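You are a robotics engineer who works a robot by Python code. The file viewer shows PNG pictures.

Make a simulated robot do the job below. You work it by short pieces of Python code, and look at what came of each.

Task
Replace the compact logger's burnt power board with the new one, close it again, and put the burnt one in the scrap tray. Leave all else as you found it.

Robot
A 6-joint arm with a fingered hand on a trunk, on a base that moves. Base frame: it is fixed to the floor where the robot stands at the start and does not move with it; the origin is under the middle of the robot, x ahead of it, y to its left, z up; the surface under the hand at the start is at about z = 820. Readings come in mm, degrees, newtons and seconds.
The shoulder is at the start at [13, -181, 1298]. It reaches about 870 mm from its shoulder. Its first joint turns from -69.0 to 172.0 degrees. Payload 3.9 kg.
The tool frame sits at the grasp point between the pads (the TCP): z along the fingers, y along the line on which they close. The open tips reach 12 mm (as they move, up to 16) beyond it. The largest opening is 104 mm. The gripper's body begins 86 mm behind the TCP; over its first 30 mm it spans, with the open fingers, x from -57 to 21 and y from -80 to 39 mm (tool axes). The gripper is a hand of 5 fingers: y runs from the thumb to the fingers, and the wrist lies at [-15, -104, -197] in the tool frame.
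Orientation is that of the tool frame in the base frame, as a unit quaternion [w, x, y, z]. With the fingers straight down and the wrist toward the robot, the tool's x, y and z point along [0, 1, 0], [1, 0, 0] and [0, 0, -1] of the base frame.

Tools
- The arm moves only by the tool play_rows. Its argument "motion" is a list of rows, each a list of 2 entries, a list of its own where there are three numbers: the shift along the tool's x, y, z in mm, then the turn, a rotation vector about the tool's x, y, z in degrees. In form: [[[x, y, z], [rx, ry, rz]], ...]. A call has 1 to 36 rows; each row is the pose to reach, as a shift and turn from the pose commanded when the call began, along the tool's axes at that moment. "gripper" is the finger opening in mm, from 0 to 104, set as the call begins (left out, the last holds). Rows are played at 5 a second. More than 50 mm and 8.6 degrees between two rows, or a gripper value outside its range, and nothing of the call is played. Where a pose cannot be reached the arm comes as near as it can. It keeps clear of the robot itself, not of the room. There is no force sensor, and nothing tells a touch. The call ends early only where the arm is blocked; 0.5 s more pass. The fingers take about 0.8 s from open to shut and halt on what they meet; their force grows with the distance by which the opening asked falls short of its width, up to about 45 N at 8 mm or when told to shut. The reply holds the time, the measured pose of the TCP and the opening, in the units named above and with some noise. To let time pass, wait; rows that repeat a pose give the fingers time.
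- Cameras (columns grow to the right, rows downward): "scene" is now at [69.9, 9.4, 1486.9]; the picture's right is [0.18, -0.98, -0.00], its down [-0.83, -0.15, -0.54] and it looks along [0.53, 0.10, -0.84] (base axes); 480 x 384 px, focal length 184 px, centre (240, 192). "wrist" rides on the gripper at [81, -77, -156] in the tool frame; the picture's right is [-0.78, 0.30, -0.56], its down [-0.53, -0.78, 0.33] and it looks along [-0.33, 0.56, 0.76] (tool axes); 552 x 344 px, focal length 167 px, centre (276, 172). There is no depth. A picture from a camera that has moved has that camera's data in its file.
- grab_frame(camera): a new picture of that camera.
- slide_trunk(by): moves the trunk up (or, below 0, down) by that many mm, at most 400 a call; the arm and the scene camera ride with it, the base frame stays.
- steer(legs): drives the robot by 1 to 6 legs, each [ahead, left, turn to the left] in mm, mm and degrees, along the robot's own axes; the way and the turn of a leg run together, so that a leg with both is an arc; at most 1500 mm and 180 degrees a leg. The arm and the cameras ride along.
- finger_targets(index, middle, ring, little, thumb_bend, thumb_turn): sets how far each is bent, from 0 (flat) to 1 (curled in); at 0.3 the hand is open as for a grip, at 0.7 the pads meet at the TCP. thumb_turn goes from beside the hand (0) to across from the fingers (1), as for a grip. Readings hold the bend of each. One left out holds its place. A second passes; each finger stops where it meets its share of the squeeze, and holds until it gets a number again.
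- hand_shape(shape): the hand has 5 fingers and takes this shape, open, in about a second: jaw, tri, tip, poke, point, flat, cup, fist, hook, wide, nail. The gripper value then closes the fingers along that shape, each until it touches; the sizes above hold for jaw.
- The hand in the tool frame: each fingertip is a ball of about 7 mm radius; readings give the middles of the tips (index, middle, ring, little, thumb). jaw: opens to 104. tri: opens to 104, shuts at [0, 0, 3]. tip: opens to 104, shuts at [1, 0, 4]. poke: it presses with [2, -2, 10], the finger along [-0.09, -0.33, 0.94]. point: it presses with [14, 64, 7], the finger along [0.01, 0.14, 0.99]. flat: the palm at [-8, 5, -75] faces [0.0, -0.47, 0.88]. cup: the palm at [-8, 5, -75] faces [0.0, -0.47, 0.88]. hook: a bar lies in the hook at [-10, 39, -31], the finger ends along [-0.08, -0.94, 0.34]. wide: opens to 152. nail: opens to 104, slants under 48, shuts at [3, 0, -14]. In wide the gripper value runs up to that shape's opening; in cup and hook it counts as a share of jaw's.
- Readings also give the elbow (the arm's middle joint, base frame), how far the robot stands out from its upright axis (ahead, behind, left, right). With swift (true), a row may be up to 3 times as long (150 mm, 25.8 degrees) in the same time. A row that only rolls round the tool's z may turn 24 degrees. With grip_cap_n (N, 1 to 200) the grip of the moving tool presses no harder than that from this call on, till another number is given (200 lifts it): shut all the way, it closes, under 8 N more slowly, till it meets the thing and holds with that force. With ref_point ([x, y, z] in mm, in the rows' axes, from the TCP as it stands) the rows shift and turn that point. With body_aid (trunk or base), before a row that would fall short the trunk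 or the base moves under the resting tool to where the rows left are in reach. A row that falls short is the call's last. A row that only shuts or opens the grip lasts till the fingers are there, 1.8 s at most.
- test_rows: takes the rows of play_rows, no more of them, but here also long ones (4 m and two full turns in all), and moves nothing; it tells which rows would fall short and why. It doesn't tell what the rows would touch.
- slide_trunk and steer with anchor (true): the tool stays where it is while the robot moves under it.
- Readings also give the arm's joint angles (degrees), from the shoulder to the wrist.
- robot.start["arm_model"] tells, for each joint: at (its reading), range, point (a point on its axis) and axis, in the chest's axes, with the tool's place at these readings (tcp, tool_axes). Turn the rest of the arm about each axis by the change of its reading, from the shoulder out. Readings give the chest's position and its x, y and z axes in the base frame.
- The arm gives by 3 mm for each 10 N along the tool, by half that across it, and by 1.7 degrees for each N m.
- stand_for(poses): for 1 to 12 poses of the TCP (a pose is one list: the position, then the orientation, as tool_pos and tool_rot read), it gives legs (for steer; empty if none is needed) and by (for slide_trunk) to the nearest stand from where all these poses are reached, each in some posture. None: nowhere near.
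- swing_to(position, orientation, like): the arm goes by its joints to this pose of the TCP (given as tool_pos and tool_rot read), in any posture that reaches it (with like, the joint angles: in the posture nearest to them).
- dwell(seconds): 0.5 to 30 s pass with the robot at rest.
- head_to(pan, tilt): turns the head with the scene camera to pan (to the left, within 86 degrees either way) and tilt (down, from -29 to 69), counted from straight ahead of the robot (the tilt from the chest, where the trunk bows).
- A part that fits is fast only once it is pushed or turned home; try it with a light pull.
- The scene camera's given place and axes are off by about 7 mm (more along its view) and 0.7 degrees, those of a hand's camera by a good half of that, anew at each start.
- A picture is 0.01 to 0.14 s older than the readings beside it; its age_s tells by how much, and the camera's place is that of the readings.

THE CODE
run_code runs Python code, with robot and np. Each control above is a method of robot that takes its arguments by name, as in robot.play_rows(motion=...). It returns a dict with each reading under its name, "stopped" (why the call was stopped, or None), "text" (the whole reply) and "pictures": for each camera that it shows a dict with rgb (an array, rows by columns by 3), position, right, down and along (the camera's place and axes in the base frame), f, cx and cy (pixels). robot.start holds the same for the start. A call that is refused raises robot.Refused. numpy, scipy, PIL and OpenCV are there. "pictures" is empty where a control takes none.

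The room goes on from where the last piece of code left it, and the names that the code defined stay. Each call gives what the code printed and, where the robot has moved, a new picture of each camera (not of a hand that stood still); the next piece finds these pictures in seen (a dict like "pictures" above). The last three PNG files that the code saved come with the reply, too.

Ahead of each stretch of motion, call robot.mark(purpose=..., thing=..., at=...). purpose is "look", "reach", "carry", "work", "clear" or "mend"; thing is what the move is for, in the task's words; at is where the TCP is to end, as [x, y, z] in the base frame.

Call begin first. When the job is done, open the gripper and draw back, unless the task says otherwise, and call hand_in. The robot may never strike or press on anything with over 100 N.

Request:
begin()

```text
The code runs in /workdir/runs/start0.
clock: 0.0
tool_pos: [597.5, -298.7, 937.8]
tool_rot: [0.0, 0.707, 0.707, 0.001]
width: 103.6
shape: jaw
bend: [0.3, 0.3, 0.3, 0.3, 0.3, 0.97]
fingertips: [[6.0, 58.5, 3.0], [-11.1, 58.5, 4.0], [-27.3, 59.0, 1.2], [-43.5, 56.7, -18.9], [-0.1, -59.1, 1.8]]
joint angles: [31.6, 10.1, 0.0, 84.6, 10.2, -78.6, -1.0]
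elbow: [206.1, -240.5, 1033.3]
trunk travel left (down, up): [-400.0, 57.0]
robot x, y, heading: [1.5, -2.2, -0.2]
stands out: [673.0, 284.0, 284.0, 362.0]
chest position: [-26.5, -3.3, 1296.2]
chest axes: [[0.9999, 0.0, -0.0111], [0.0, 1.0, 0.0025], [0.0111, -0.0025, 0.9999]]
head pan, tilt: [10.1, 56.9]
at 0 s; pictures: scene, wrist
```

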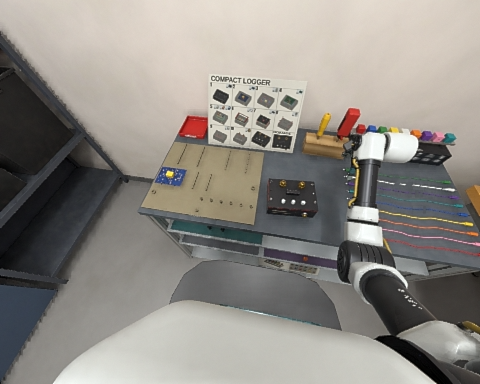

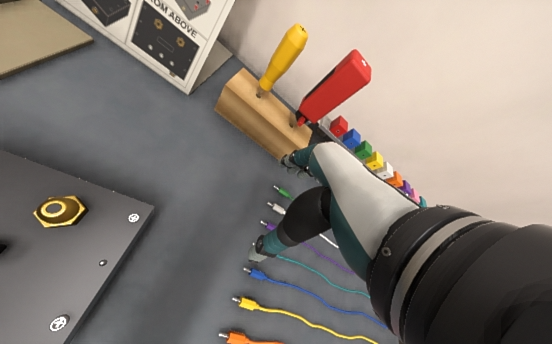

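```python
from PIL import Image
import cv2, json
print({k:(v if k not in('pictures','text') else None) for k,v in robot.start.items()})
def up(p,box,s,name):
    im=Image.fromarray(p['rgb']).crop(box)
    im=im.resize((int(im.width*s),int(im.height*s)),Image.LANCZOS); im.save(name)
P=robot.start['pictures']
for k,p in P.items(): print(k,{a:b for a,b in p.items() if a!='rgb'})
up(P['scene'],(130,60,370,250),5,'a.png')
up(P['scene'],(200,68,315,160),10,'b.png')
up(P['wrist'],(0,0,552,344),2.5,'c.png')
```

```text
{'stopped': None, 'text': None, 'clock': 0.0, 'tool_pos': [597.5, -298.7, 937.8], 'tool_rot': [0.0, 0.707, 0.707, 0.001], 'width': 103.6, 'shape': 'jaw', 'bend': [0.3, 0.3, 0.3, 0.3, 0.3, 0.97], 'fingertips': [[6.0, 58.5, 3.0], [-11.1, 58.5, 4.0], [-27.3, 59.0, 1.2], [-43.5, 56.7, -18.9], [-0.1, -59.1, 1.8]], 'joint angles': [31.6, 10.1, 0.0, 84.6, 10.2, -78.6, -1.0], 'elbow': [206.1, -240.5, 1033.3], 'trunk travel left (down, up)': [-400.0, 57.0], 'robot x, y, heading': [1.5, -2.2, -0.2], 'stands out': [673.0, 284.0, 284.0, 362.0], 'chest position': [-26.5, -3.3, 1296.2], 'chest axes': [[0.9999, 0.0, -0.0111], [0.0, 1.0, 0.0025], [0.0111, -0.0025, 0.9999]], 'head pan, tilt': [10.1, 56.9], 'pictures': None, 'arm_model': {'at': [31.59, 10.11, 0.0, 84.57, 10.18, -78.65, -0.97], 'range': [[-66.0, 170.0], [-23.0, 147.0], [0.0, 0.0], [2.0, 144.0], [-164.0, 164.0], [-115.0, 115.0], [-172.0, 172.0]], 'point': [[38.2, -108.4, 1.3], [38.2, -178.1, 1.5], [89.5, -195.7, -81.6], [234.7, -236.8, -260.0], [334.5, -243.6, -243.4], [518.4, -308.5, -152.4], [552.0, -308.7, -195.9]], 'axis': [[0.0, -1.0, 0.0025], [-0.8511, -0.0013, -0.525], [0.0, 0.0, 0.0], [-0.0922, -0.9841, 0.1518], [0.8962, -0.0155, 0.4433], [-0.0141, -0.9999, -0.0066], [0.6111, -0.0034, -0.7915]], 'slides': [False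, False, False, False, False, False, False], 'tcp': [625.1, -294.3, -348.5], 'tool_axes': [[0.0007, 1.0, -0.0037], [0.9999, -0.0006, 0.0117], [0.0117, -0.0037, -0.9999]]}}
scene {'position': array([  69.9,    9.4, 1486.9]), 'right': array([ 0.1761, -0.9844, -0.0044]), 'down': array([-0.8306, -0.1462, -0.5374]), 'along': array([ 0.5283,  0.0983, -0.8433]), 'f': 184.3, 'cx': 240.0, 'cy': 192.0, 'age_s': 0.067}
wrist {'position': array([ 519.3, -218. , 1094.2]), 'right': array([ 0.2957, -0.7766,  0.5563]), 'down': array([-0.7774, -0.534 , -0.3323]), 'along': array([ 0.5552, -0.3342, -0.7617]), 'f': 167.3, 'cx': 276.0, 'cy': 172.0, 'age_s': 0.068}
at 0 s; pictures: a.png, b.png, c.png
```

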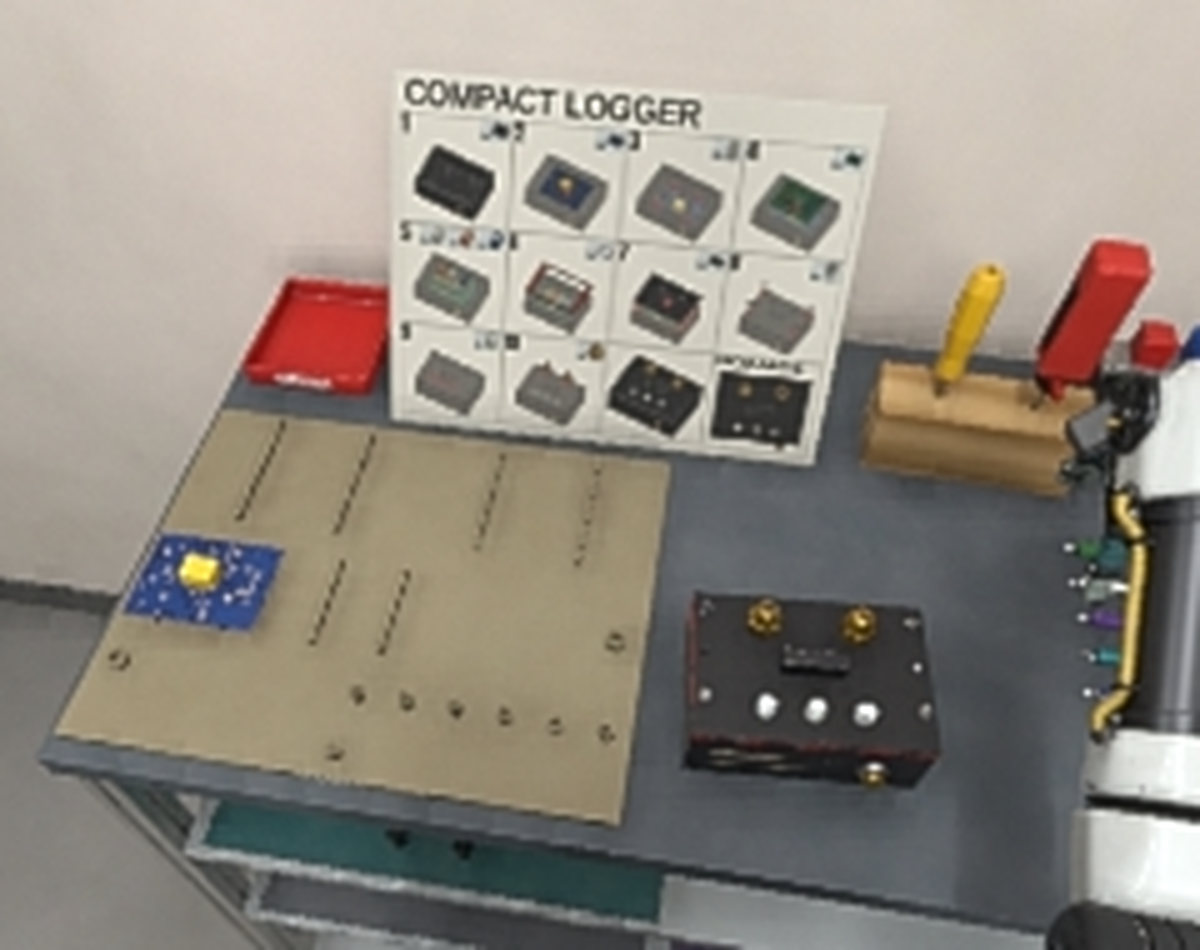

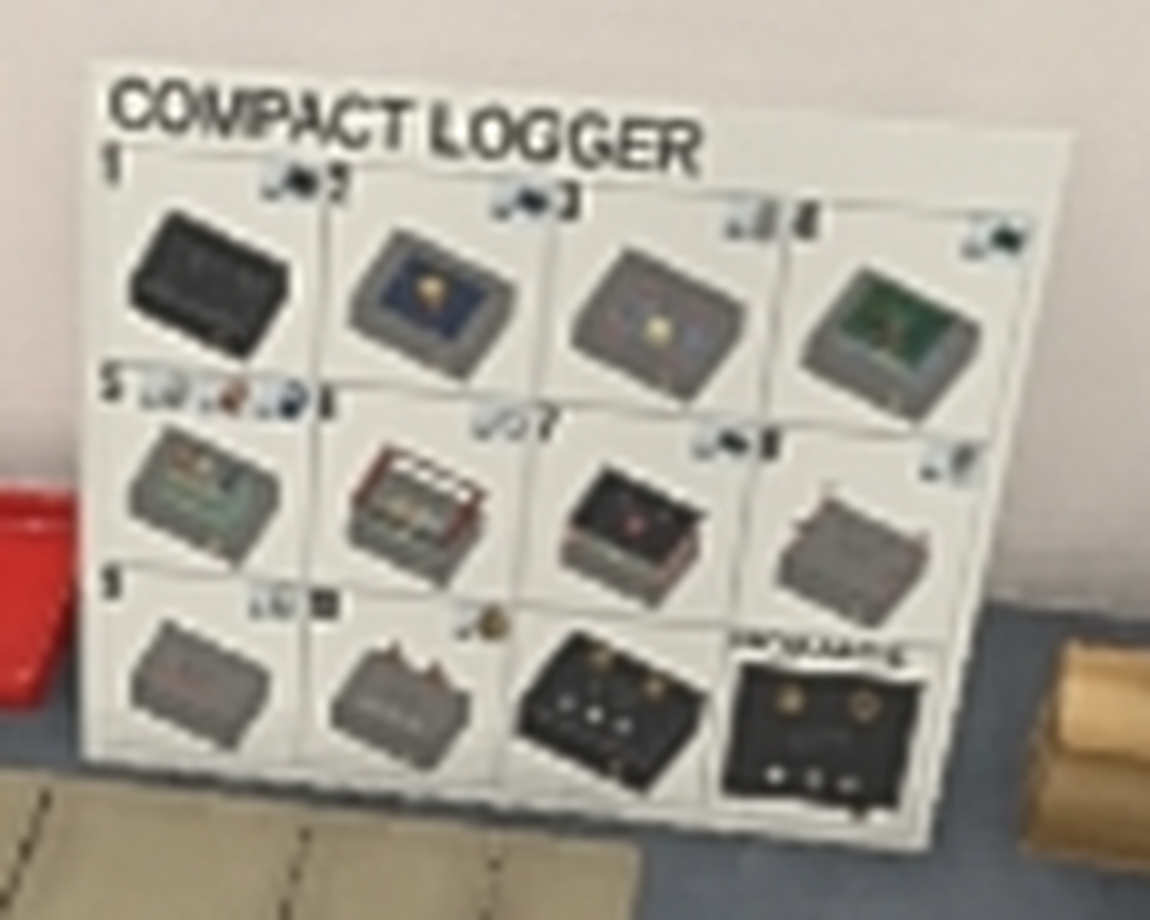

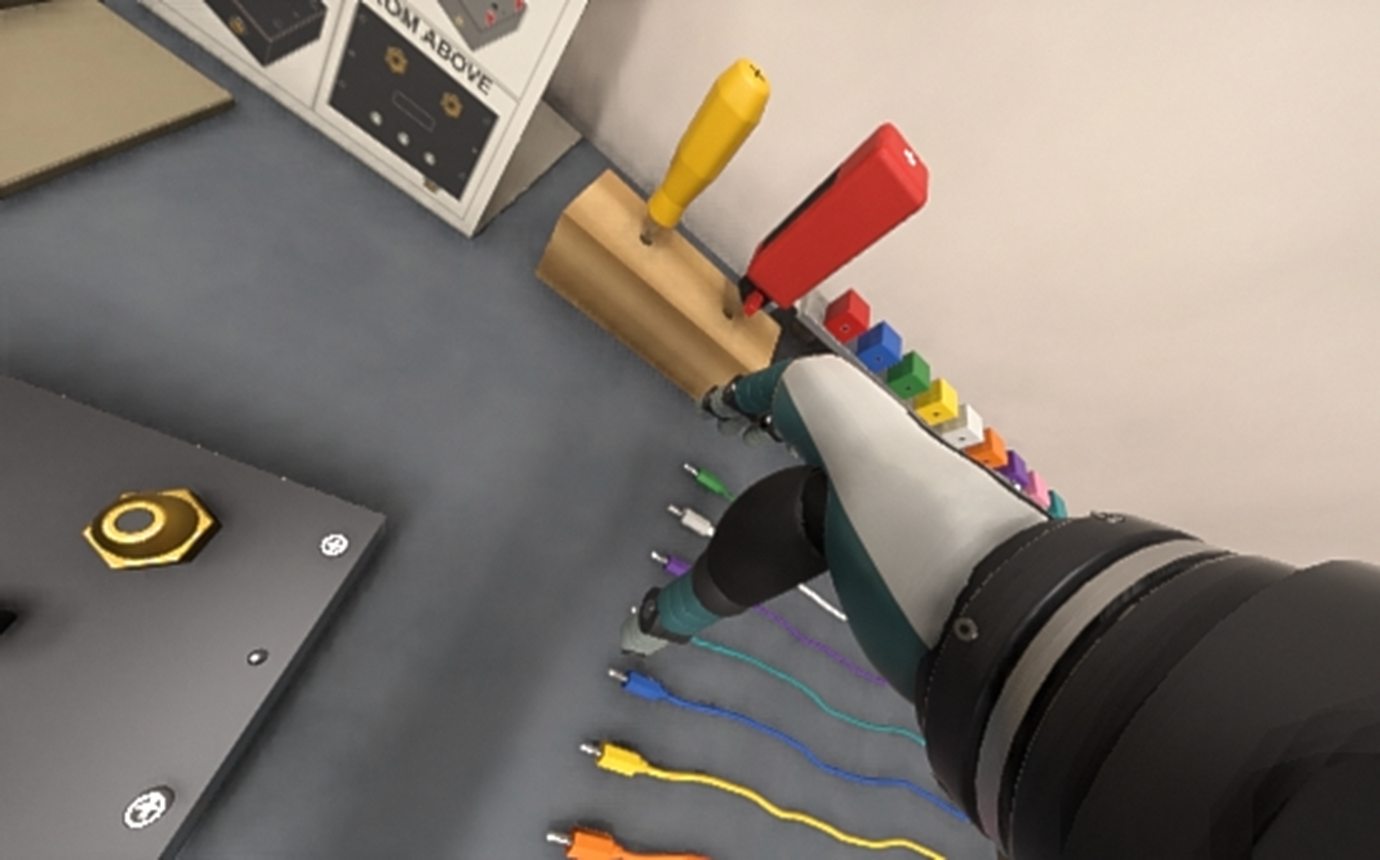

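```python
from scipy.spatial.transform import Rotation as Rot
np.set_printoptions(precision=2,suppress=True,linewidth=160)
def grab(cam,n=6):
    fr=[robot.grab_frame(camera=cam) for i in range(n)]
    ps=[f['pictures'][cam] for f in fr]
    p=dict(ps[-1]); p['rgb']=np.clip(np.mean([q['rgb'].astype(float) for q in ps],0)+.5,0,255).astype(np.uint8)
    for k in('position','right','down','along'): p[k]=np.mean([q[k] for q in ps],0)
    p['rd']={k:v for k,v in fr[-1].items() if k!='pictures'}
    return p
def ray(p,u,v):
    d=p['right']*(u-p['cx'])/p['f']+p['down']*(v-p['cy'])/p['f']+p['along']; return d/np.linalg.norm(d)
def onz(p,u,v,z):
    d=ray(p,u,v); return p['position']+d*(z-p['position'][2])/d[2]
def proj(p,X):
    X=np.asarray(X,float)-p['position']; z=X@p['along']
    return np.stack([p['cx']+p['f']*(X@p['right'])/z,p['cy']+p['f']*(X@p['down'])/z],-1)
def tri(obs):
    A=np.zeros((3,3));b=np.zeros(3)
    for p,u,v in obs:
        d=ray(p,u,v);M=np.eye(3)-np.outer(d,d);A+=M;b+=M@p['position']
    X=np.linalg.solve(A,b)
    return X,[np.round(proj(p,X)-[u,v],1) for p,u,v in obs]
S0=grab('scene',8); W0=grab('wrist',8)
print(S0['rd'])
def ortho(p,z,x0,x1,y0,y1,s,name=None,grid=50):
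    # image: up = +x, left = +y
    xs=np.arange(x1,x0,-1/s); ys=np.arange(y1,y0,-1/s)
    Y,X=np.meshgrid(ys,xs); uv=proj(p,np.stack([X,Y,np.full_like(X,z)],-1)).astype(np.float32)
    im=cv2.remap(p['rgb'],uv[...,0]-.5,uv[...,1]-.5,cv2.INTER_CUBIC)
    if grid:
        for x in np.arange(np.ceil(x0/grid)*grid,x1,grid):
            r=int(round((x1-x)*s)); cv2.line(im,(0,r),(12,r),(0,255,255),1); cv2.putText(im,'%d'%x,(14,r+4),0,.4,(0,255,255),1)
            for y in np.arange(np.ceil(y0/grid)*grid,y1,grid):
                c=int(round((y1-y)*s)); cv2.drawMarker(im,(c,r),(0,255,255),cv2.MARKER_CROSS,5,1)
        for y in np.arange(np.ceil(y0/grid)*grid,y1,grid):
            c=int(round((y1-y)*s)); cv2.line(im,(c,0),(c,12),(0,255,255),1); cv2.putText(im,'%d'%y,(c-12,24),0,.4,(0,255,255),1)
    if name: Image.fromarray(im).save(name)
    return im
ortho(S0,820,300,950,-550,600,1.3,'a.png')
up(S0,(255,165,335,230),14,'b.png')
up(S0,(135,130,275,235),9,'c.png')
```

```text
{'stopped': None, 'text': 'taken', 'taken': ''}
at 0 s; pictures: a.png, b.png, c.png
```

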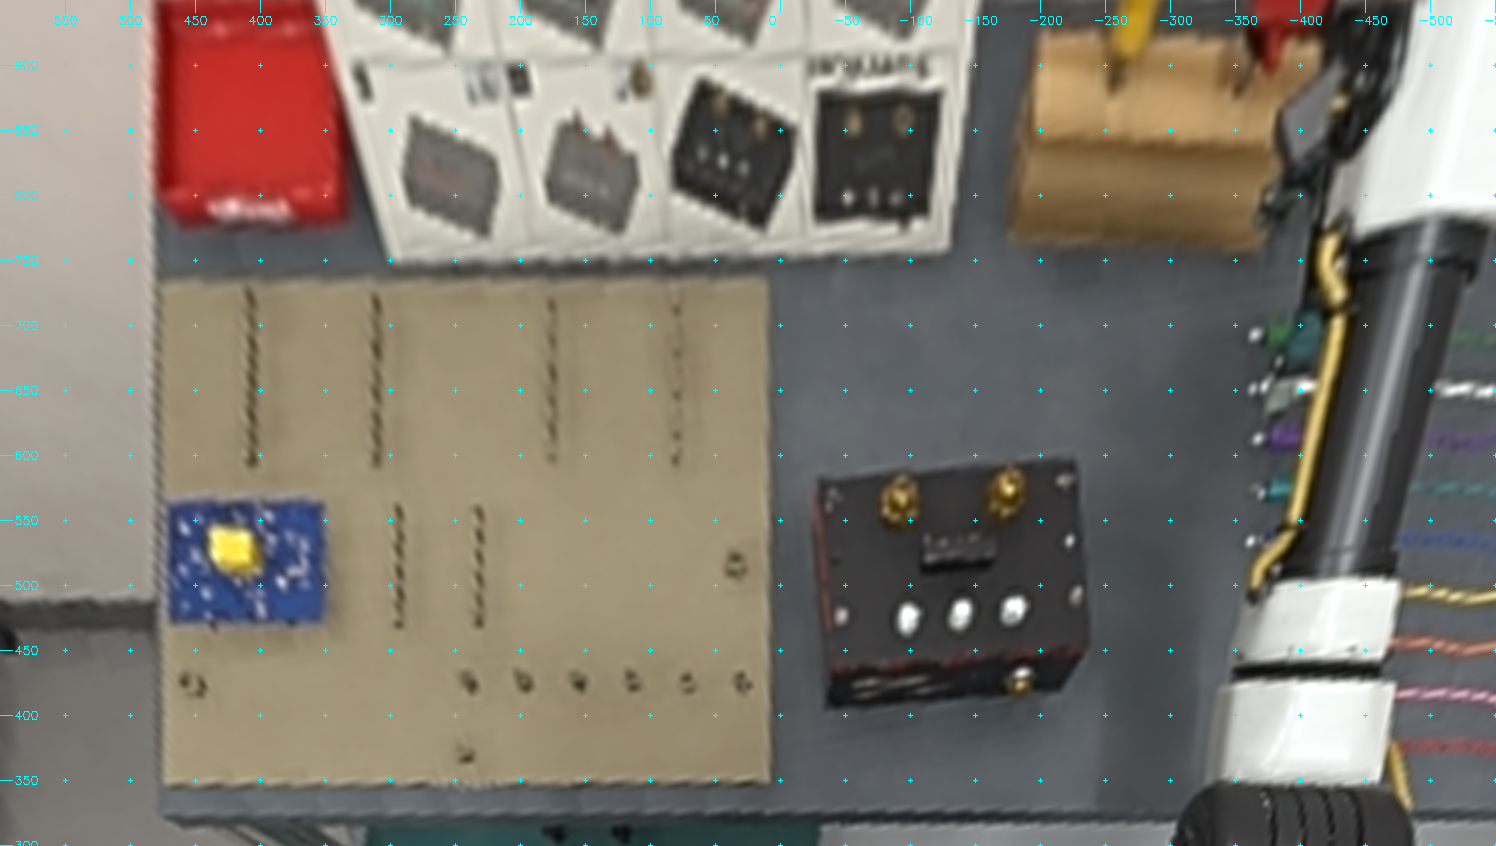

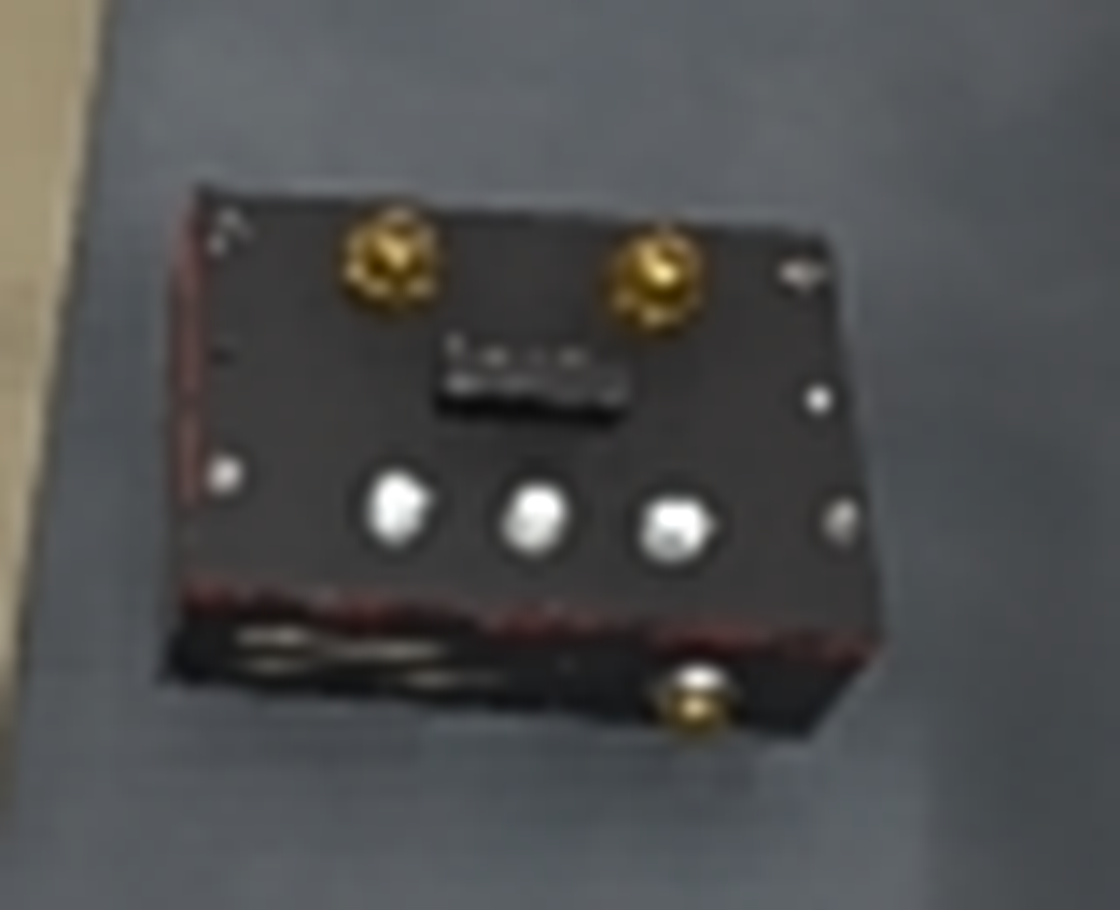

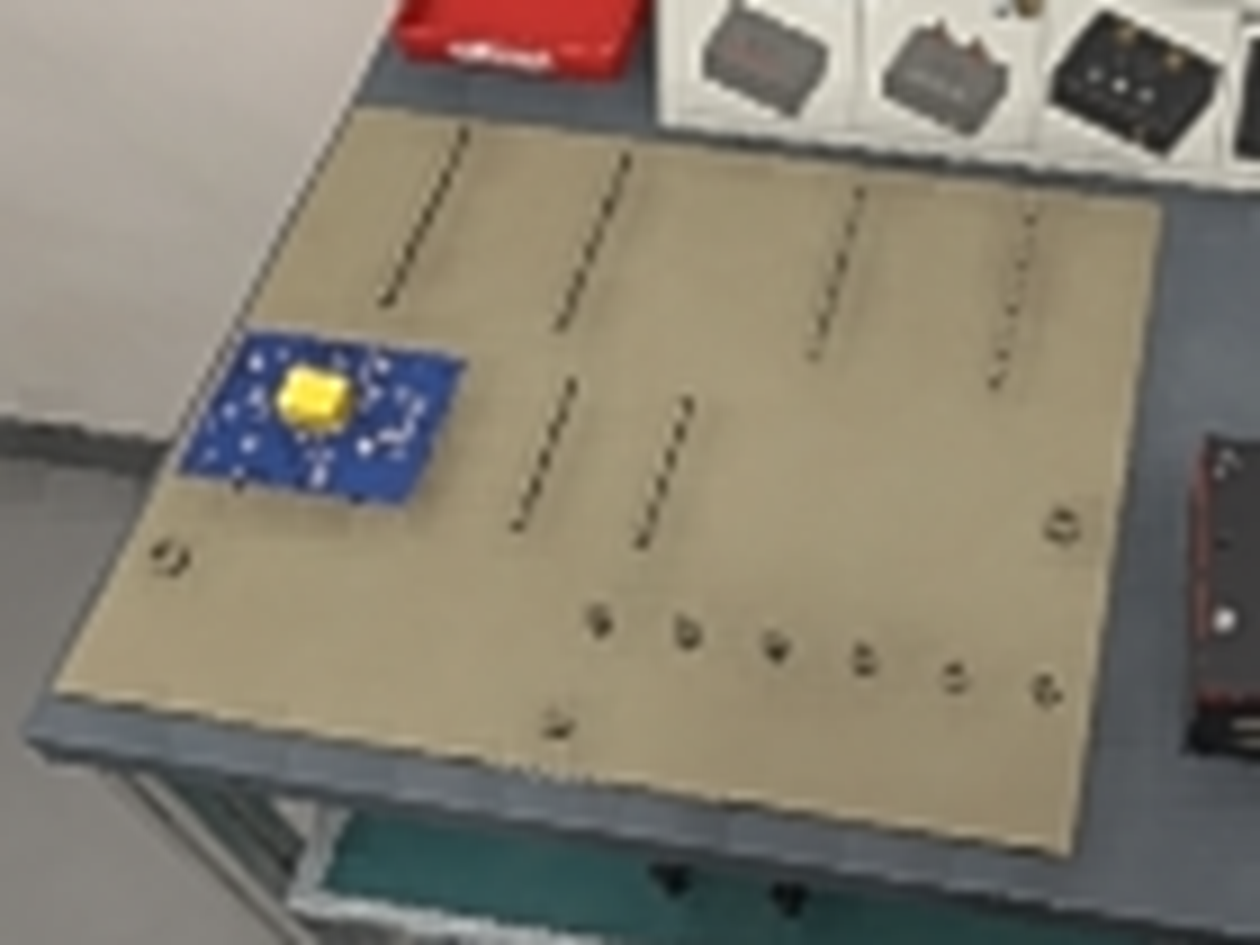

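```python
from scipy.optimize import least_squares
from scipy.spatial.transform import Slerp
AM=robot.start['arm_model']
Q0=np.array(AM['at']); RNG=np.array(AM['range']); JP=np.array(AM['point']); JA=np.array(AM['axis'])
def q2R(q): return Rot.from_quat([q[1],q[2],q[3],q[0]]).as_matrix()
def R2q(R):
    q=Rot.from_matrix(R).as_quat(); return [float(q[3]),float(q[0]),float(q[1]),float(q[2])]
def rv(v): return Rot.from_rotvec(np.radians(np.asarray(v,float))).as_matrix()
def logR(R): return np.degrees(Rot.from_matrix(R).as_rotvec())
RD=np.array([[0,1,0],[1,0,0],[0,0,-1.]]).T
last=robot.start
def fk(q,chest=None,full=False):
    cp,cR=chest if chest is not None else (np.array(last['chest position']),np.array(last['chest axes']).T)
    R=np.eye(3);t=np.zeros(3);pts=[]
    for i in range(7):
        pts.append(cp+cR@(R@JP[i]+t))
        if i==2: continue
        Ri=rv(JA[i]/np.linalg.norm(JA[i])*(q[i]-Q0[i])); ti=JP[i]-Ri@JP[i]
        t=R@ti+t; R=R@Ri
    p=cp+cR@(R@np.array(AM['tcp'])+t); Rt=cR@R@np.array(AM['tool_axes']).T
    return (p,Rt,np.array(pts)) if full else (p,Rt)
IDX=[0,1,3,4,5,6]
def ik(p,R,q0=None,chest=None):
    q0=np.array(last['joint angles'] if q0 is None else q0,float)
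    def f(x):
        q=np.zeros(7);q[IDX]=x;pp,RR=fk(q,chest); return np.r_[pp-p,logR(RR@R.T)*4]
    r=least_squares(f,np.clip(q0[IDX],RNG[IDX,0]+.01,RNG[IDX,1]-.01),bounds=(RNG[IDX,0],RNG[IDX,1]))
    q=np.zeros(7);q[IDX]=r.x; return q,np.linalg.norm(r.fun)
print(fk(np.array(last['joint angles'])))
# wrist camera in tool frame
Rt=q2R(last['tool_rot']); pt=np.array(last['tool_pos'])
CAMP=Rt.T@(W0['position']-pt); CAMR=Rt.T@np.stack([W0['right'],W0['down'],W0['along']],1)
print(CAMP,CAMR.T)
def wcam(p,R):
    M=R@CAMR; return dict(position=p+R@CAMP,right=M[:,0],down=M[:,1],along=M[:,2],f=W0['f'],cx=276.,cy=172.)
print(tri([(W0,188,94.4),(S0,293,153)]))
bl=onz(S0,208.4,144,822);br=onz(S0,293,153,822);print(bl,br)
def f(x):
    u=np.array([np.sin(x[0]),0,np.cos(x[0])])*x[1]
    return np.r_[proj(S0,bl+u)-[209,74],proj(S0,br+u)-[307.4,81]]
r=least_squares(f,[.3,350]);print(np.degrees(r.x[0]),r.x[1],r.fun)
# lid features
for nm,a,b in [('screwRB',(133.6,217.6),(255+800/14,165+272/14)),('screwRF',(59,323),(255+843/14,165+520/14)),('pin',(103,263),(255+818/14,165+398/14)),('corner',(154,206),(255+830/14,165+240/14))]:
    print(nm,tri([(W0,*a),(S0,*b)]))
print('yellow top',tri([(W0,757/2.5,72/2.5),(S0,130+990/5,60+270/5)]))
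print('yellow hole',tri([(W0,647/2.5,240/2.5),(S0,130+940/5,60+393/5)]))
print('red top',tri([(W0,910/2.5,157/2.5),(S0,130+1125/5,60+248/5)]))
print('red hole',tri([(W0,729/2.5,315/2.5),(S0,130+1035/5,60+405/5)]))
```

```text
(array([ 594.97, -296.54,  940.42]), array([[-0.,  1.,  0.],
       [ 1.,  0., -0.],
       [-0.,  0., -1.]]))
[  80.92  -77.98 -156.4 ] [[-0.78  0.3  -0.56]
 [-0.53 -0.78  0.33]
 [-0.34  0.55  0.76]]
(array([ 735.04, -126.72,  840.88]), [array([ 0.3, -0.8]), array([0. , 0.3])])
[746.01 298.19 822.  ] [ 756.51 -130.57  822.  ]
32.46826583827114 306.27739327436143 [0.6  0.01 1.11 0.24]
screwRB (array([ 531.66, -192.59,  887.95]), [array([1.6, 3.2]), array([-0.7, -0.5])])
screwRF (array([ 454.35, -200.33,  884.05]), [array([4.8, 6.1]), array([-1.4, -0.7])])
pin (array([ 493.11, -196.83,  883.02]), [array([2.8, 4.2]), array([-1. , -0.6])])
corner (array([ 547.1 , -201.04,  885.94]), [array([2. , 4.3]), array([-0.9, -0.8])])
yellow top (array([ 803.66, -222.61, 1011.61]), [array([ 4.6, -0.6]), array([-1.4,  0.9])])
yellow hole (array([ 776.57, -222.03,  903.8 ]), [array([ 1.7, -1.9]), array([-0.4,  0.9])])
red top (array([ 827.08, -322.98, 1031.77]), [array([2.9, 2. ]), array([-1.5,  0. ])])
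red hole (array([ 753.23, -294.97,  919.81]), [array([ 2.9, -2. ]), array([-0.8,  1.3])])
at 0 s; pictures: none, as the robot has not moved
```

```python
cbl=np.array([735,290,838.]);cbr=np.array([740,-127,838.]);cup=np.array([np.sin(.52),0,np.cos(.52)])*295
cn=np.cross(cbr-cbl,cup);cn/=np.linalg.norm(cn)
if cn[0]>0: cn=-cn
hand_poly=np.array([(278,158),(325,138),(420,203),(552,222),(552,344),(368,344),(330,232),(250,264),(243,245),(275,215)],np.float32)
def cardpt(a,b): return cbl+(cbr-cbl)*a+cup*b
HP=np.array([[6,59,11],[-43,57,-10],[0,-60,9],[24,74,-30],[-58,74,-40],[0,0,-86],[81,-77,-156],[-15,-104,-197]],float)
def score(x,ab,verb=False):
    p=x[:3];R=rv(x[3:])@RD;c=wcam(p,R);pen=0;res=[]
    for a,b in ab:
        X=cardpt(a,b);u=proj(c,X)
        if (X-c['position'])@c['along']<20: return 1e3
        J=np.stack([proj(c,X+(cbr-cbl)/417)-u,proj(c,X+cup/295)-u]);res.append(np.linalg.svd(J)[1].min())
        pen+=max(0,8-u[0],u[0]-544,8-u[1],u[1]-336)/30+max(0,cv2.pointPolygonTest(hand_poly,(float(u[0]),float(u[1])),True)+5)/30
    H=p+HP@R.T
    pen+=np.maximum(0,45-(H-cbl)@cn).sum()/30+np.maximum(0,915-H[:,2]).sum()/30
    if verb: print(np.round(res,2),pen)
    return -np.mean(np.log(res))+pen+np.linalg.norm(x[3:])/300
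from scipy.optimize import minimize
ab=[(a,b) for a in(0.02,.5,.98) for b in (0.02,.45,.88)]
best=None
rs=np.random.RandomState(0)
for i in range(12):
    x0=np.r_[700,30,1000,0,-30,0]+rs.randn(6)*[40,60,40,20,20,25]
    r=minimize(score,x0,args=(ab,),method='Powell',options=dict(maxfev=1500))
    q,e=ik(r.x[:3],rv(r.x[3:])@RD)
    print(np.round(r.x),round(r.fun,2),q,round(e,1))
```

```text
[ 606.   46. 1037.   45.    7.  -24.] 1.09 [ 38.25 -23.     0.    83.92   0.89 -83.86  46.89] 13.8
[718. -38. 965.   8. -27.  36.] 1.09 [ 45.52  -7.79   0.    58.42  33.21 -49.57 -42.84] 0.0
[ 734.  -13. 1021.   18.  -13.   16.] 0.92 [ 56.1  -12.65   0.    49.74  13.84 -55.11  -5.55] 0.0
[183. 530. 937.  28. -13.   8.] 1.37 [  15.01  -23.      0.      2.    129.6   -69.26 -134.73] 350.7
[ 689.  -25. 1022.   11.    0.   34.] 1.35 [ 62.16 -10.67   0.    45.87  20.18 -74.96 -22.13] 0.0
[ 410.   33. 1230.  -40.  -37.    4.] 1.25 [  35.26  -23.      0.    144.      2.74 -107.51  -42.6 ] 228.3
[556. 102. 985.  -6. -47. -36.] 1.1 [  12.07  -23.      0.     59.35 -154.89  -35.53  145.31] 140.2
[ 558.  134. 1072.   -8.  -55.   19.] 1.25 [  11.82  -23.      0.     81.44  127.42  -23.12 -160.62] 125.0
[449.  17. 964.   8. -40. -30.] 1.12 [ -17.16  -23.      0.    117.27  164.     20.38 -163.86] 80.5
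[731. -23. 967.  14. -39.  21.] 1.15 [ 39.18 -11.37   0.    61.31  31.77 -30.02 -35.09] 0.0
[ 464.   31. 1211.  -53.  -52.   24.] 1.18 [  4.84 -23.     0.   141.    36.52 -60.46 -96.03] 172.4
[610. 117. 962.   6. -15.   2.] 1.98 [ 40.58 -23.     0.    61.61   0.03 -56.19   0.92] 106.2
at 0 s; pictures: none, as the robot has not moved
```

```python
up(W0,(205,10,390,175),7,'a.png')
up(S0,(295,100,375,165),14,'b.png')
up(W0,(60,0,240,100),7,'c.png')
cp0=np.array(last['chest position']);cR0=np.array(last['chest axes']).T
def chest_at(x,y,h,dz=0):
    Rz=rv([0,0,h]); return (Rz@cp0+[x,y,dz],Rz@cR0)
def yawrange(p,ch,tilt=np.eye(3)):
    out=[];q=Q0.copy()
    for yaw in range(-90,136,15):
        q,e=ik(np.array(p,float),rv([0,0,yaw])@tilt@RD,Q0,ch)
        if e<1: out.append(yaw)
    return (min(out),max(out),len(out)) if out else None
for st in [(0,0,0,0),(0,200,0,0),(0,350,0,0),(0,200,20,0),(0,200,0,-100)]:
    ch=chest_at(*st)
    print(st,[ (n,yawrange(p,ch)) for n,p in dict(log=(480,-125,890),logHi=(480,-125,1030),tool=(800,-300,1000),ring=(425,30,850),ring2=(425,240,850),ring2h=(425,240,1000),lid=(660,125,860),new=(510,410,850),tray=(820,400,860)).items()])
```

```text
(0, 0, 0, 0) [('log', (0, 90, 7)), ('logHi', (15, 45, 3)), ('tool', None), ('ring', None), ('ring2', None), ('ring2h', None), ('lid', None), ('new', None), ('tray', None)]
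(0, 200, 0, 0) [('log', (-90, 90, 13)), ('logHi', (-75, 75, 11)), ('tool', None), ('ring', (-30, 90, 9)), ('ring2', None), ('ring2h', None), ('lid', (-45, 45, 7)), ('new', None), ('tray', None)]
(0, 350, 0, 0) [('log', (-90, 75, 12)), ('logHi', (-90, 75, 12)), ('tool', None), ('ring', (-90, 105, 14)), ('ring2', (15, 90, 6)), ('ring2h', (30, 45, 2)), ('lid', (-60, 45, 8)), ('new', (90, 120, 3)), ('tray', None)]
(0, 200, 20, 0) [('log', (-75, 120, 8)), ('logHi', (-90, 120, 4)), ('tool', None), ('ring', (-90, 135, 16)), ('ring2', (45, 120, 6)), ('ring2h', (60, 60, 1)), ('lid', (-75, 75, 11)), ('new', (75, 120, 4)), ('tray', None)]
(0, 200, 0, -100) [('log', (-90, 75, 12)), ('logHi', (0, 60, 5)), ('tool', None), ('ring', (0, 75, 6)), ('ring2', None), ('ring2h', None), ('lid', (-60, 60, 9)), ('new', None), ('tray', None)]
at 0 s; pictures: a.png, b.png, c.png
```

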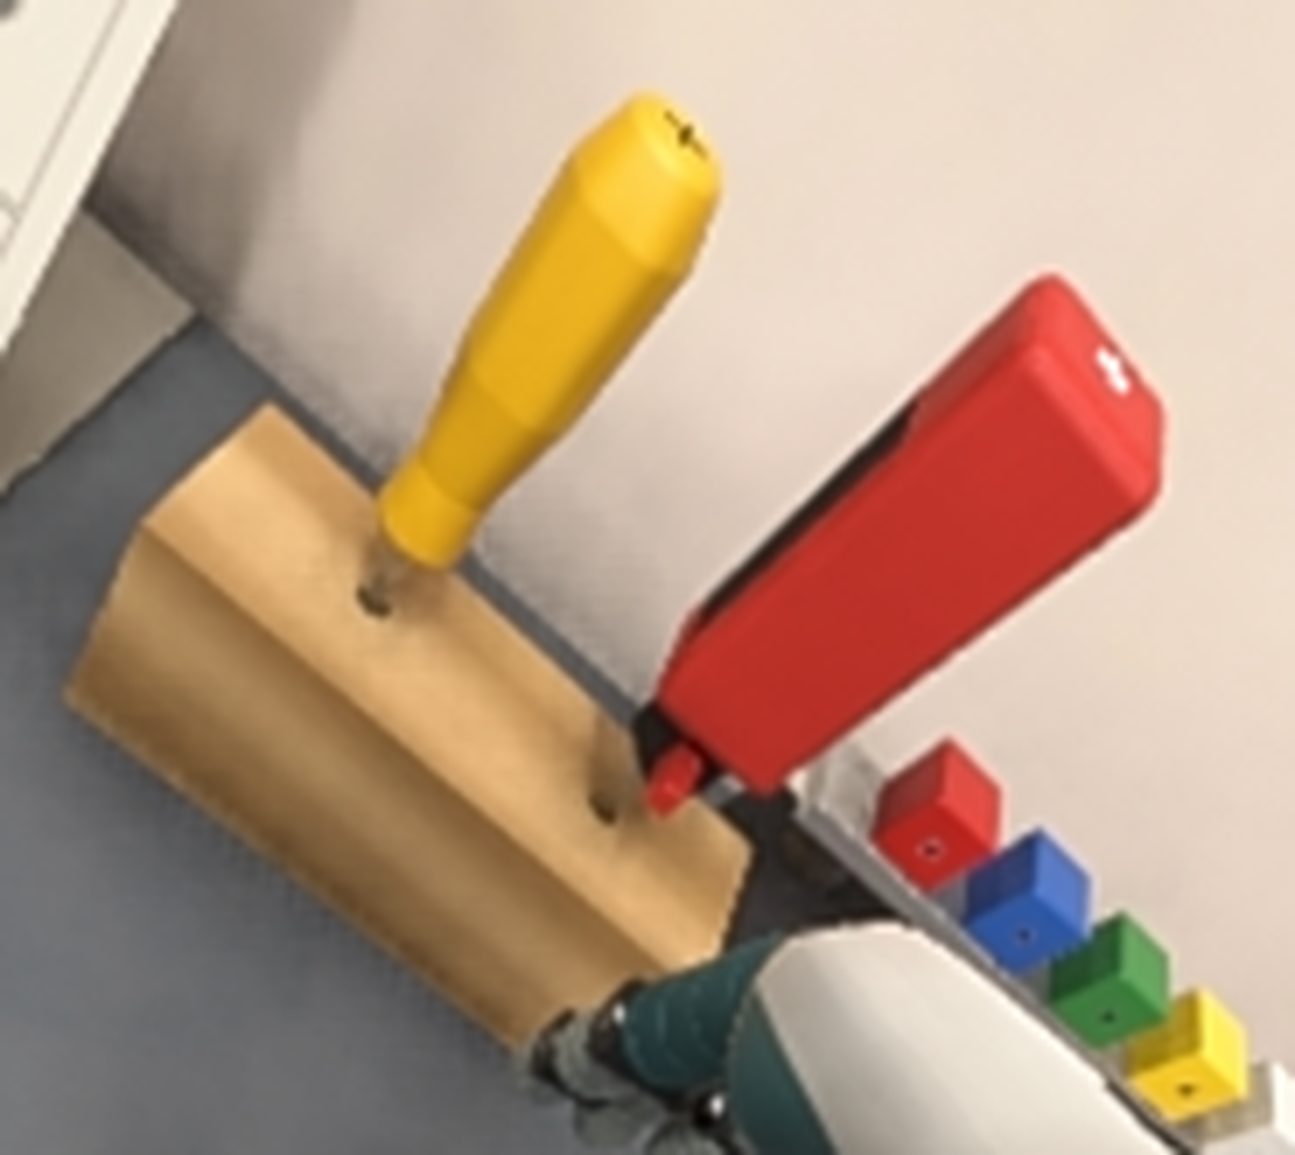

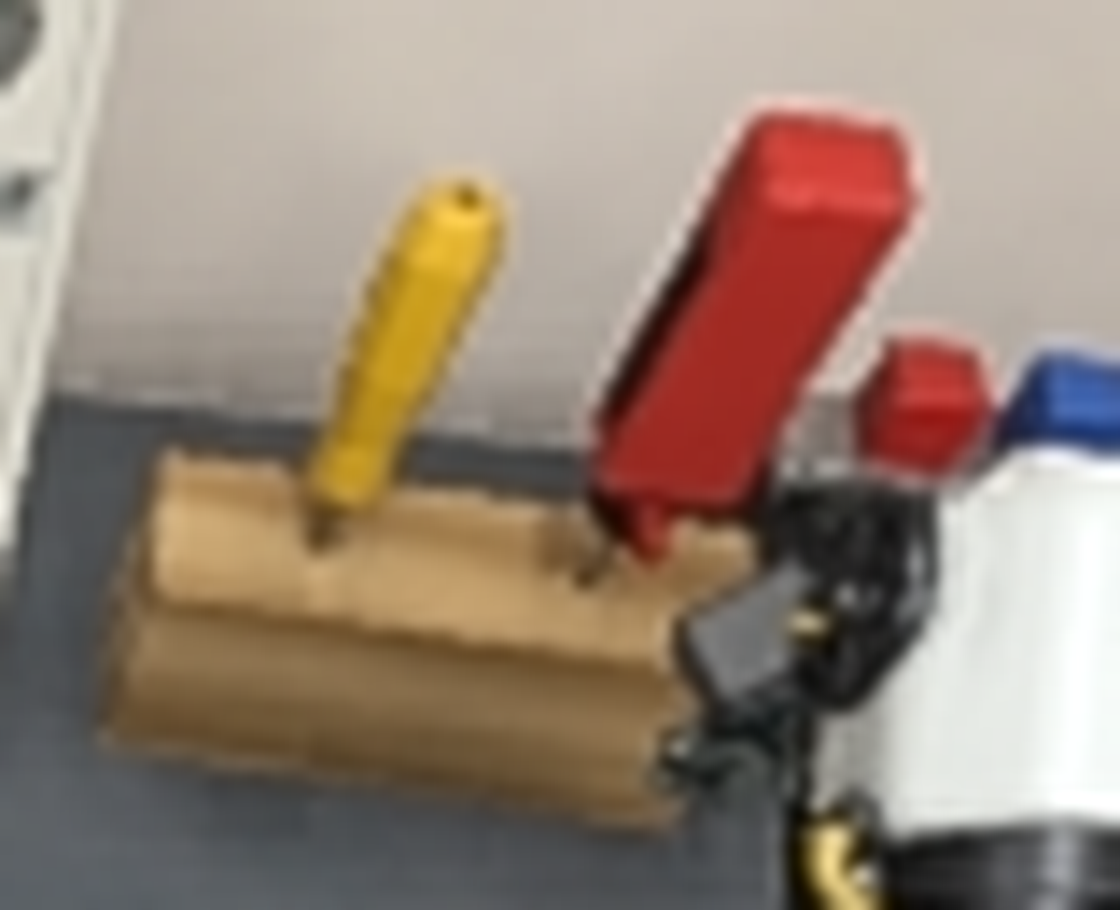

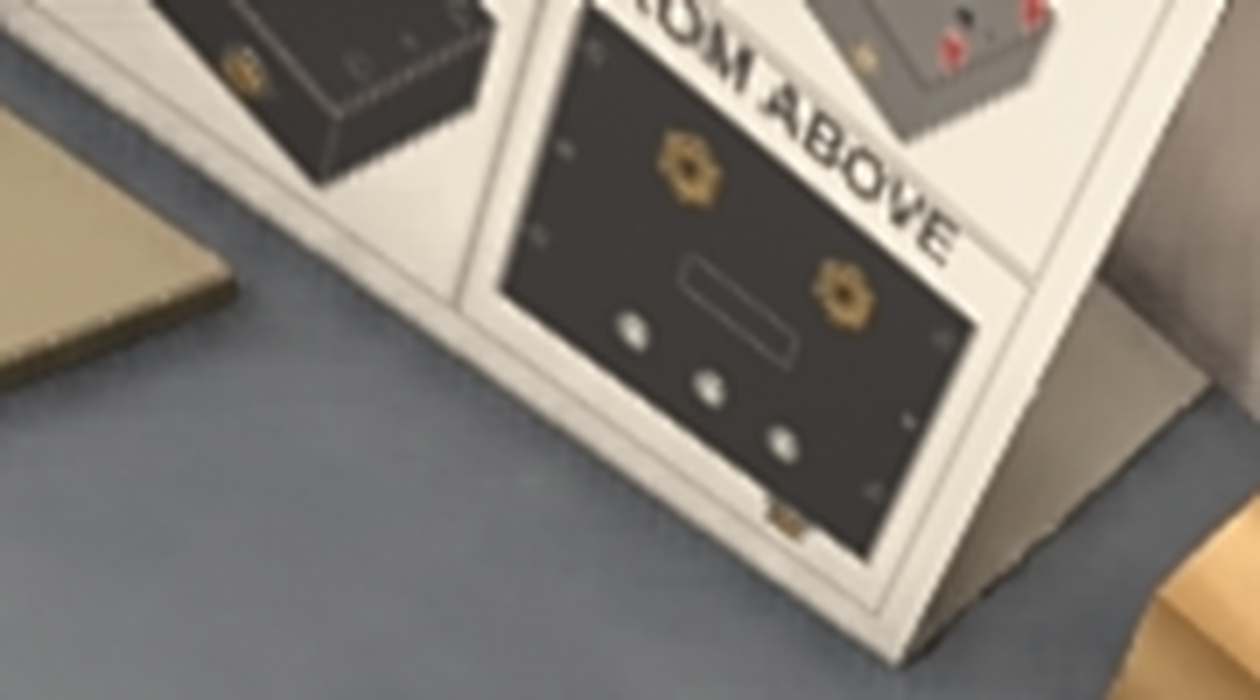

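```python
CMD=[np.array([597.5,-298.7,937.8]),RD.copy()]
LOG=[]
def upd(r):
    global last
    if 'tool_pos' in r: last=r
    return r
def pose(): return np.array(last['tool_pos'],float),q2R(last['tool_rot'])
def interp(wps,step=40,astep=7.5,start=None):
    p0,R0=start or CMD;out=[]
    for w in wps:
        p,R=np.asarray(w[0],float),w[1]; st=w[2] if len(w)>2 else step
        dv=logR(R0.T@R); n=int(max(1,np.ceil(np.linalg.norm(p-p0)/st-1e-6),np.ceil(np.linalg.norm(dv)/astep-1e-6)))
        for i in range(1,n+1): out.append((p0+(p-p0)*i/n,R0@rv(dv*i/n)))
        p0,R0=p,R
    return out
def torows(ps):
    p0,R0=CMD
    return [[[round(float(a),3) for a in R0.T@(p-p0)],[round(float(a),3) for a in logR(R0.T@R)]] for p,R in ps]
def check(ps,chest=None,q=None):
    q=np.array(last['joint angles']) if q is None else q; worst=0; mm=1e9
    for p,R in ps:
        q,e=ik(p,R,q,chest); worst=max(worst,e); mm=min(mm,np.min(np.minimum(q-RNG[:,0],RNG[:,1]-q)[IDX]))
    return round(worst,1),round(mm,1),np.round(q)
def brief(r):
    p,R=pose()
    print('t',r.get('clock'),'stop',r['stopped'],'pos',p,'err',np.round(p-CMD[0],1),'rerr',np.round(logR(R@CMD[1].T),1),'w',r.get('width'),'q',r.get('joint angles'))
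def play(wps,step=40,astep=7.5,verbose=True,**kw):
    ps=interp(wps,step,astep); r=None
    while ps:
        part,ps=ps[:36],ps[36:]
        r=upd(robot.play_rows(motion=torows(part),**kw)); CMD[0],CMD[1]=part[-1][0].copy(),part[-1][1].copy()
        if r['stopped']: print(r['text']); break
    if verbose: brief(r)
    return r
def test(wps,**k):
    return robot.test_rows(motion=torows(interp(wps,**k))[:36])['text']
def score2(x):
    s=score(x,ab)
    if s>50: return s
    q,e=ik(x[:3],rv(x[3:])@RD,[50,-10,0,55,15,-50,-10]); return s+e/10+max(0,-19-q[1])/5+max(0,25-q[3])/5
ab=[(0.02,.88),(.5,.88),(.98,.88),(0.02,.3),(.5,.3),(.98,.3),(0.02,.02),(.5,.02)]
for x0 in ([734,-13,1021,18,-13,16],[731,-23,1000,14,-39,21]):
    r=minimize(score2,x0,method='Nelder-Mead',options=dict(maxfev=350,initial_simplex=np.array(x0)+np.vstack([np.zeros(6),np.diag([20,20,20,8,8,8])])))
    print(r.x,r.fun);score(r.x,ab,True);c=wcam(r.x[:3],rv(r.x[3:])@RD);print(c['position'],np.round([proj(c,cardpt(*a)) for a in ab]).tolist(),ik(r.x[:3],rv(r.x[3:])@RD))
```

```text
[727.24  -3.64 987.97  13.14 -26.95   7.09] 0.5691662894491155
[0.67 0.61 0.54 0.69 0.63 0.56 0.7  0.63] 0.0
[ 576.56   30.92 1102.81] [[145.0, 21.0], [265.0, 93.0], [366.0, 155.0], [85.0, 121.0], [211.0, 187.0], [319.0, 242.0], [54.0, 171.0], [185.0, 233.0]] (array([ 42.4 , -19.  ,   0.  ,  58.46,  -6.58, -36.33,   3.7 ]), np.float64(4.237207398266203e-13))
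[728.15  -5.37 992.4   10.39 -24.85   8.93] 0.562824173210989
[0.69 0.62 0.54 0.69 0.63 0.55 0.69 0.62] 0.0
[ 580.13   32.23 1109.73] [[152.0, 11.0], [269.0, 92.0], [367.0, 160.0], [87.0, 110.0], [210.0, 183.0], [313.0, 244.0], [56.0, 159.0], [182.0, 227.0]] (array([ 44.27, -19.  ,   0.  ,  57.49,  -7.26, -39.67,   1.78]), np.float64(5.304733190327501e-13))
at 0 s; pictures: none, as the robot has not moved
```

```python
n1=np.cross(ray(W0,188.7,95),ray(W0,235,0));n2=np.cross(ray(S0,293,153),ray(S0,307.4,81));d=np.cross(n1,n2);d/=np.linalg.norm(d);print(d)
pL=np.array([722,-8,992.]);RL=rv([10.4,-24.9,8.9])@RD
wps=[(np.array([630,-190,985.]),rv([4,-9,3])@RD),(pL,RL)]
print(check(interp(wps)));print(test(wps))
```

```text
[-0.52 -0.02 -0.85]
(np.float64(0.0), np.float64(3.9), array([ 43., -19.,   0.,  60.,  -7., -41.,   1.]))
would fall short: row 9, 10 (row 9: the arm would meet the robot's body; short by 31.0 mm and 3.0 degrees; the last pose is in reach with the trunk moved by 50.0 mm; with body_aid the robot looks for a place from which the rows are in reach)
fingertips at the last pose, as now bent (base frame): [[773.0, 5.0, 1018.0], [777.0, -11.0, 1015.0], [779.0, -28.0, 1016.0], [772.0, -47.0, 1030.0], [669.0, -13.0, 967.0]]
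at 0 s; pictures: scene, wrist
```

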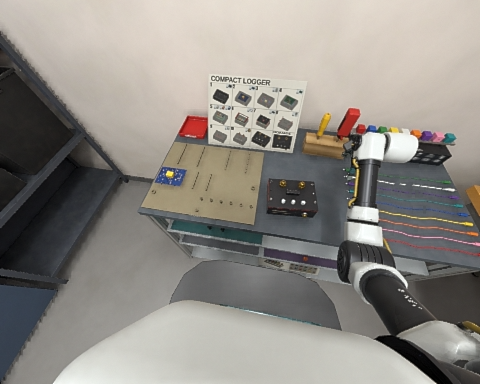

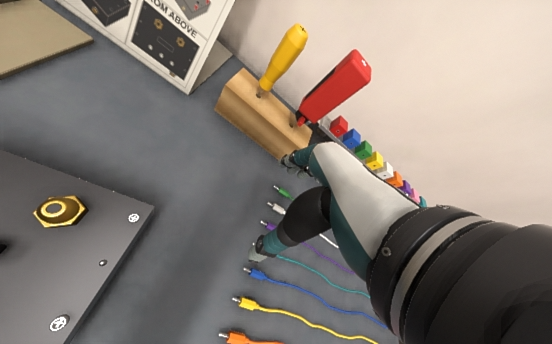

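```python
for z in (200,300,400):
    print(z,[np.round(onz(S0,u,v,z)[:2]).tolist() for u,v in [(170,303),(178,282),(190,268),(203,261),(250,259),(290,271),(315,281),(328,292),(336,312),(341,330)]])
up(S0,(130,200,400,345),4,'a.png')
def yawrange(p,ch,tilt=np.eye(3),yaws=range(-90,136,15)):
    out=[]
    for yaw in yaws:
        q,e=ik(np.array(p,float),rv([0,0,yaw])@tilt@RD,Q0,ch)
        if e<1 and q[1]>-12 and q[3]>12: out.append(yaw)
    return (min(out),max(out),len(out)) if out else None
PT=dict(log=(480,-125,890),ring=(425,30,850),ring2=(425,240,850),lid=(660,125,860),gask=(660,360,850),new=(510,410,850))
for st in [(0,350,0,0),(0,250,25,0),(0,150,45,0),(0,250,45,0),(0,100,60,0)]:
    ch=chest_at(*st)
    print(st,[ (n,yawrange(p,ch)) for n,p in PT.items()],'tool',yawrange((790,-320,1000),ch,rv([0,-65,0]),range(-45,46,15)),'drv',yawrange((480,-125,1030),ch,rv([0,-65,0])))
```

```text
200 [[27.0, 434.0], [144.0, 427.0], [237.0, 378.0], [294.0, 307.0], [362.0, -1.0], [333.0, -268.0], [302.0, -425.0], [253.0, -501.0], [155.0, -539.0], [73.0, -558.0]]
300 [[30.0, 401.0], [138.0, 394.0], [224.0, 350.0], [277.0, 284.0], [339.0, -0.0], [313.0, -246.0], [284.0, -391.0], [239.0, -461.0], [149.0, -497.0], [73.0, -514.0]]
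400 [[34.0, 368.0], [132.0, 362.0], [211.0, 321.0], [259.0, 261.0], [317.0, 1.0], [292.0, -225.0], [266.0, -358.0], [224.0, -422.0], [142.0, -454.0], [72.0, -470.0]]
(0, 350, 0, 0) [('log', (-90, 75, 12)), ('ring', (-90, 105, 14)), ('ring2', (45, 90, 4)), ('lid', (-60, 45, 8)), ('gask', None), ('new', None)] tool None drv (-90, 45, 10)
(0, 250, 25, 0) [('log', (-90, 135, 6)), ('ring', (-75, 135, 12)), ('ring2', (30, 120, 7)), ('lid', (-90, 90, 13)), ('gask', (-30, 75, 8)), ('new', (75, 135, 5))] tool None drv (-90, 75, 7)
(0, 150, 45, 0) [('log', None), ('ring', (-60, 0, 5)), ('ring2', (15, 135, 9)), ('lid', (-90, 120, 15)), ('gask', (-30, 90, 9)), ('new', (30, 135, 8))] tool (-45, -30, 2) drv (-45, -30, 2)
(0, 250, 45, 0) [('log', None), ('ring', (-90, -60, 3)), ('ring2', (-60, 135, 14)), ('lid', (-90, 120, 15)), ('gask', (-75, 105, 13)), ('new', (-75, 135, 15))] tool None drv None
(0, 100, 60, 0) [('log', None), ('ring', (-45, 0, 4)), ('ring2', (-45, 135, 13)), ('lid', (-75, 135, 15)), ('gask', (-45, 105, 11)), ('new', (-75, 135, 15))] tool (-45, -30, 2) drv None
at 0 s; pictures: a.png
```

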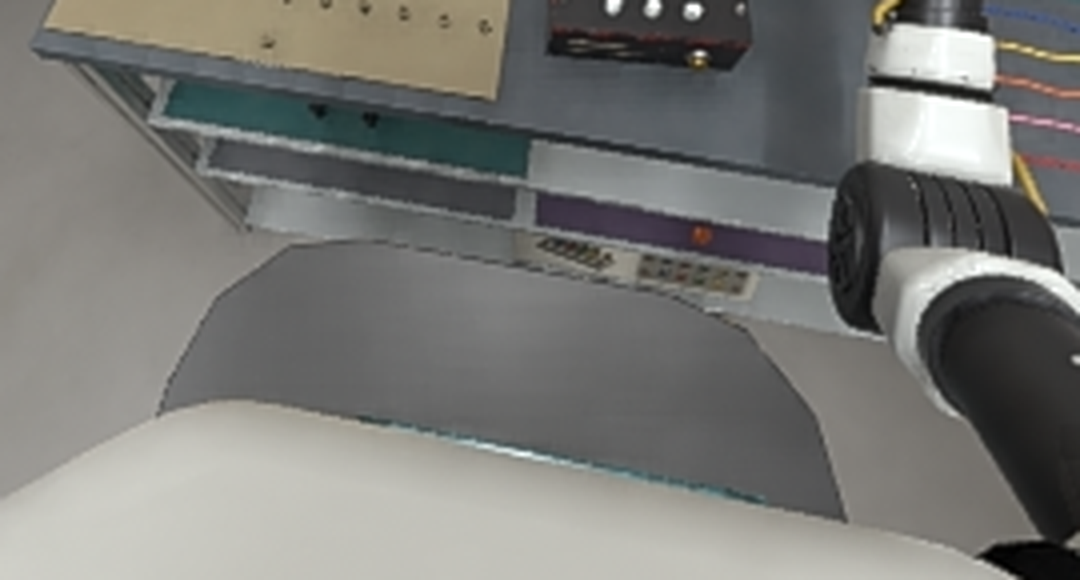

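```python
def sync():
    p,R=pose();CMD[0],CMD[1]=p,R
def steer(legs,**k):
    r=upd(robot.steer(legs=legs,**k));sync();print(r['stopped'],r['robot x, y, heading'],r['tool_pos'],r['tool_rot'],r['stands out'],r['chest position']);return r
robot.mark(purpose='look',thing='assembly card of the compact logger',at=[722,-8,992])
play([(np.array([625,-270,1000.]),rv([4,-10,3])@RD)])
W1=grab('wrist');S1=grab('scene')
steer([[0,280,0]])
W2=grab('wrist');S2=grab('scene')
print(test([(pL,RL)]))
up(W1,(0,0,552,344),2.5,'a.png');up(W2,(0,0,552,344),2.5,'b.png')
```

```text
t 1.6 stop None pos [ 623.1 -271.1 1003. ] err [-1.9 -1.1  3. ] rerr [-0.   0.  -0.2] w 103.6 q [33.4, 9.4, 0.0, 90.9, 14.2, -76.7, -0.4]
None [-1.5, 280.4, 0.1] [622.7, 15.9, 1002.1] [0.036, 0.686, 0.722, 0.086] [696.0, 284.0, 284.0, 340.0] [-26.2, 279.9, 1297.6]
every row is in reach
fingertips at the last pose, as now bent (base frame): [[775.0, 4.0, 1015.0], [780.0, -12.0, 1012.0], [781.0, -29.0, 1014.0], [774.0, -48.0, 1028.0], [671.0, -15.0, 965.0]]
at 4 s; pictures: scene, wrist, a.png, b.png
```

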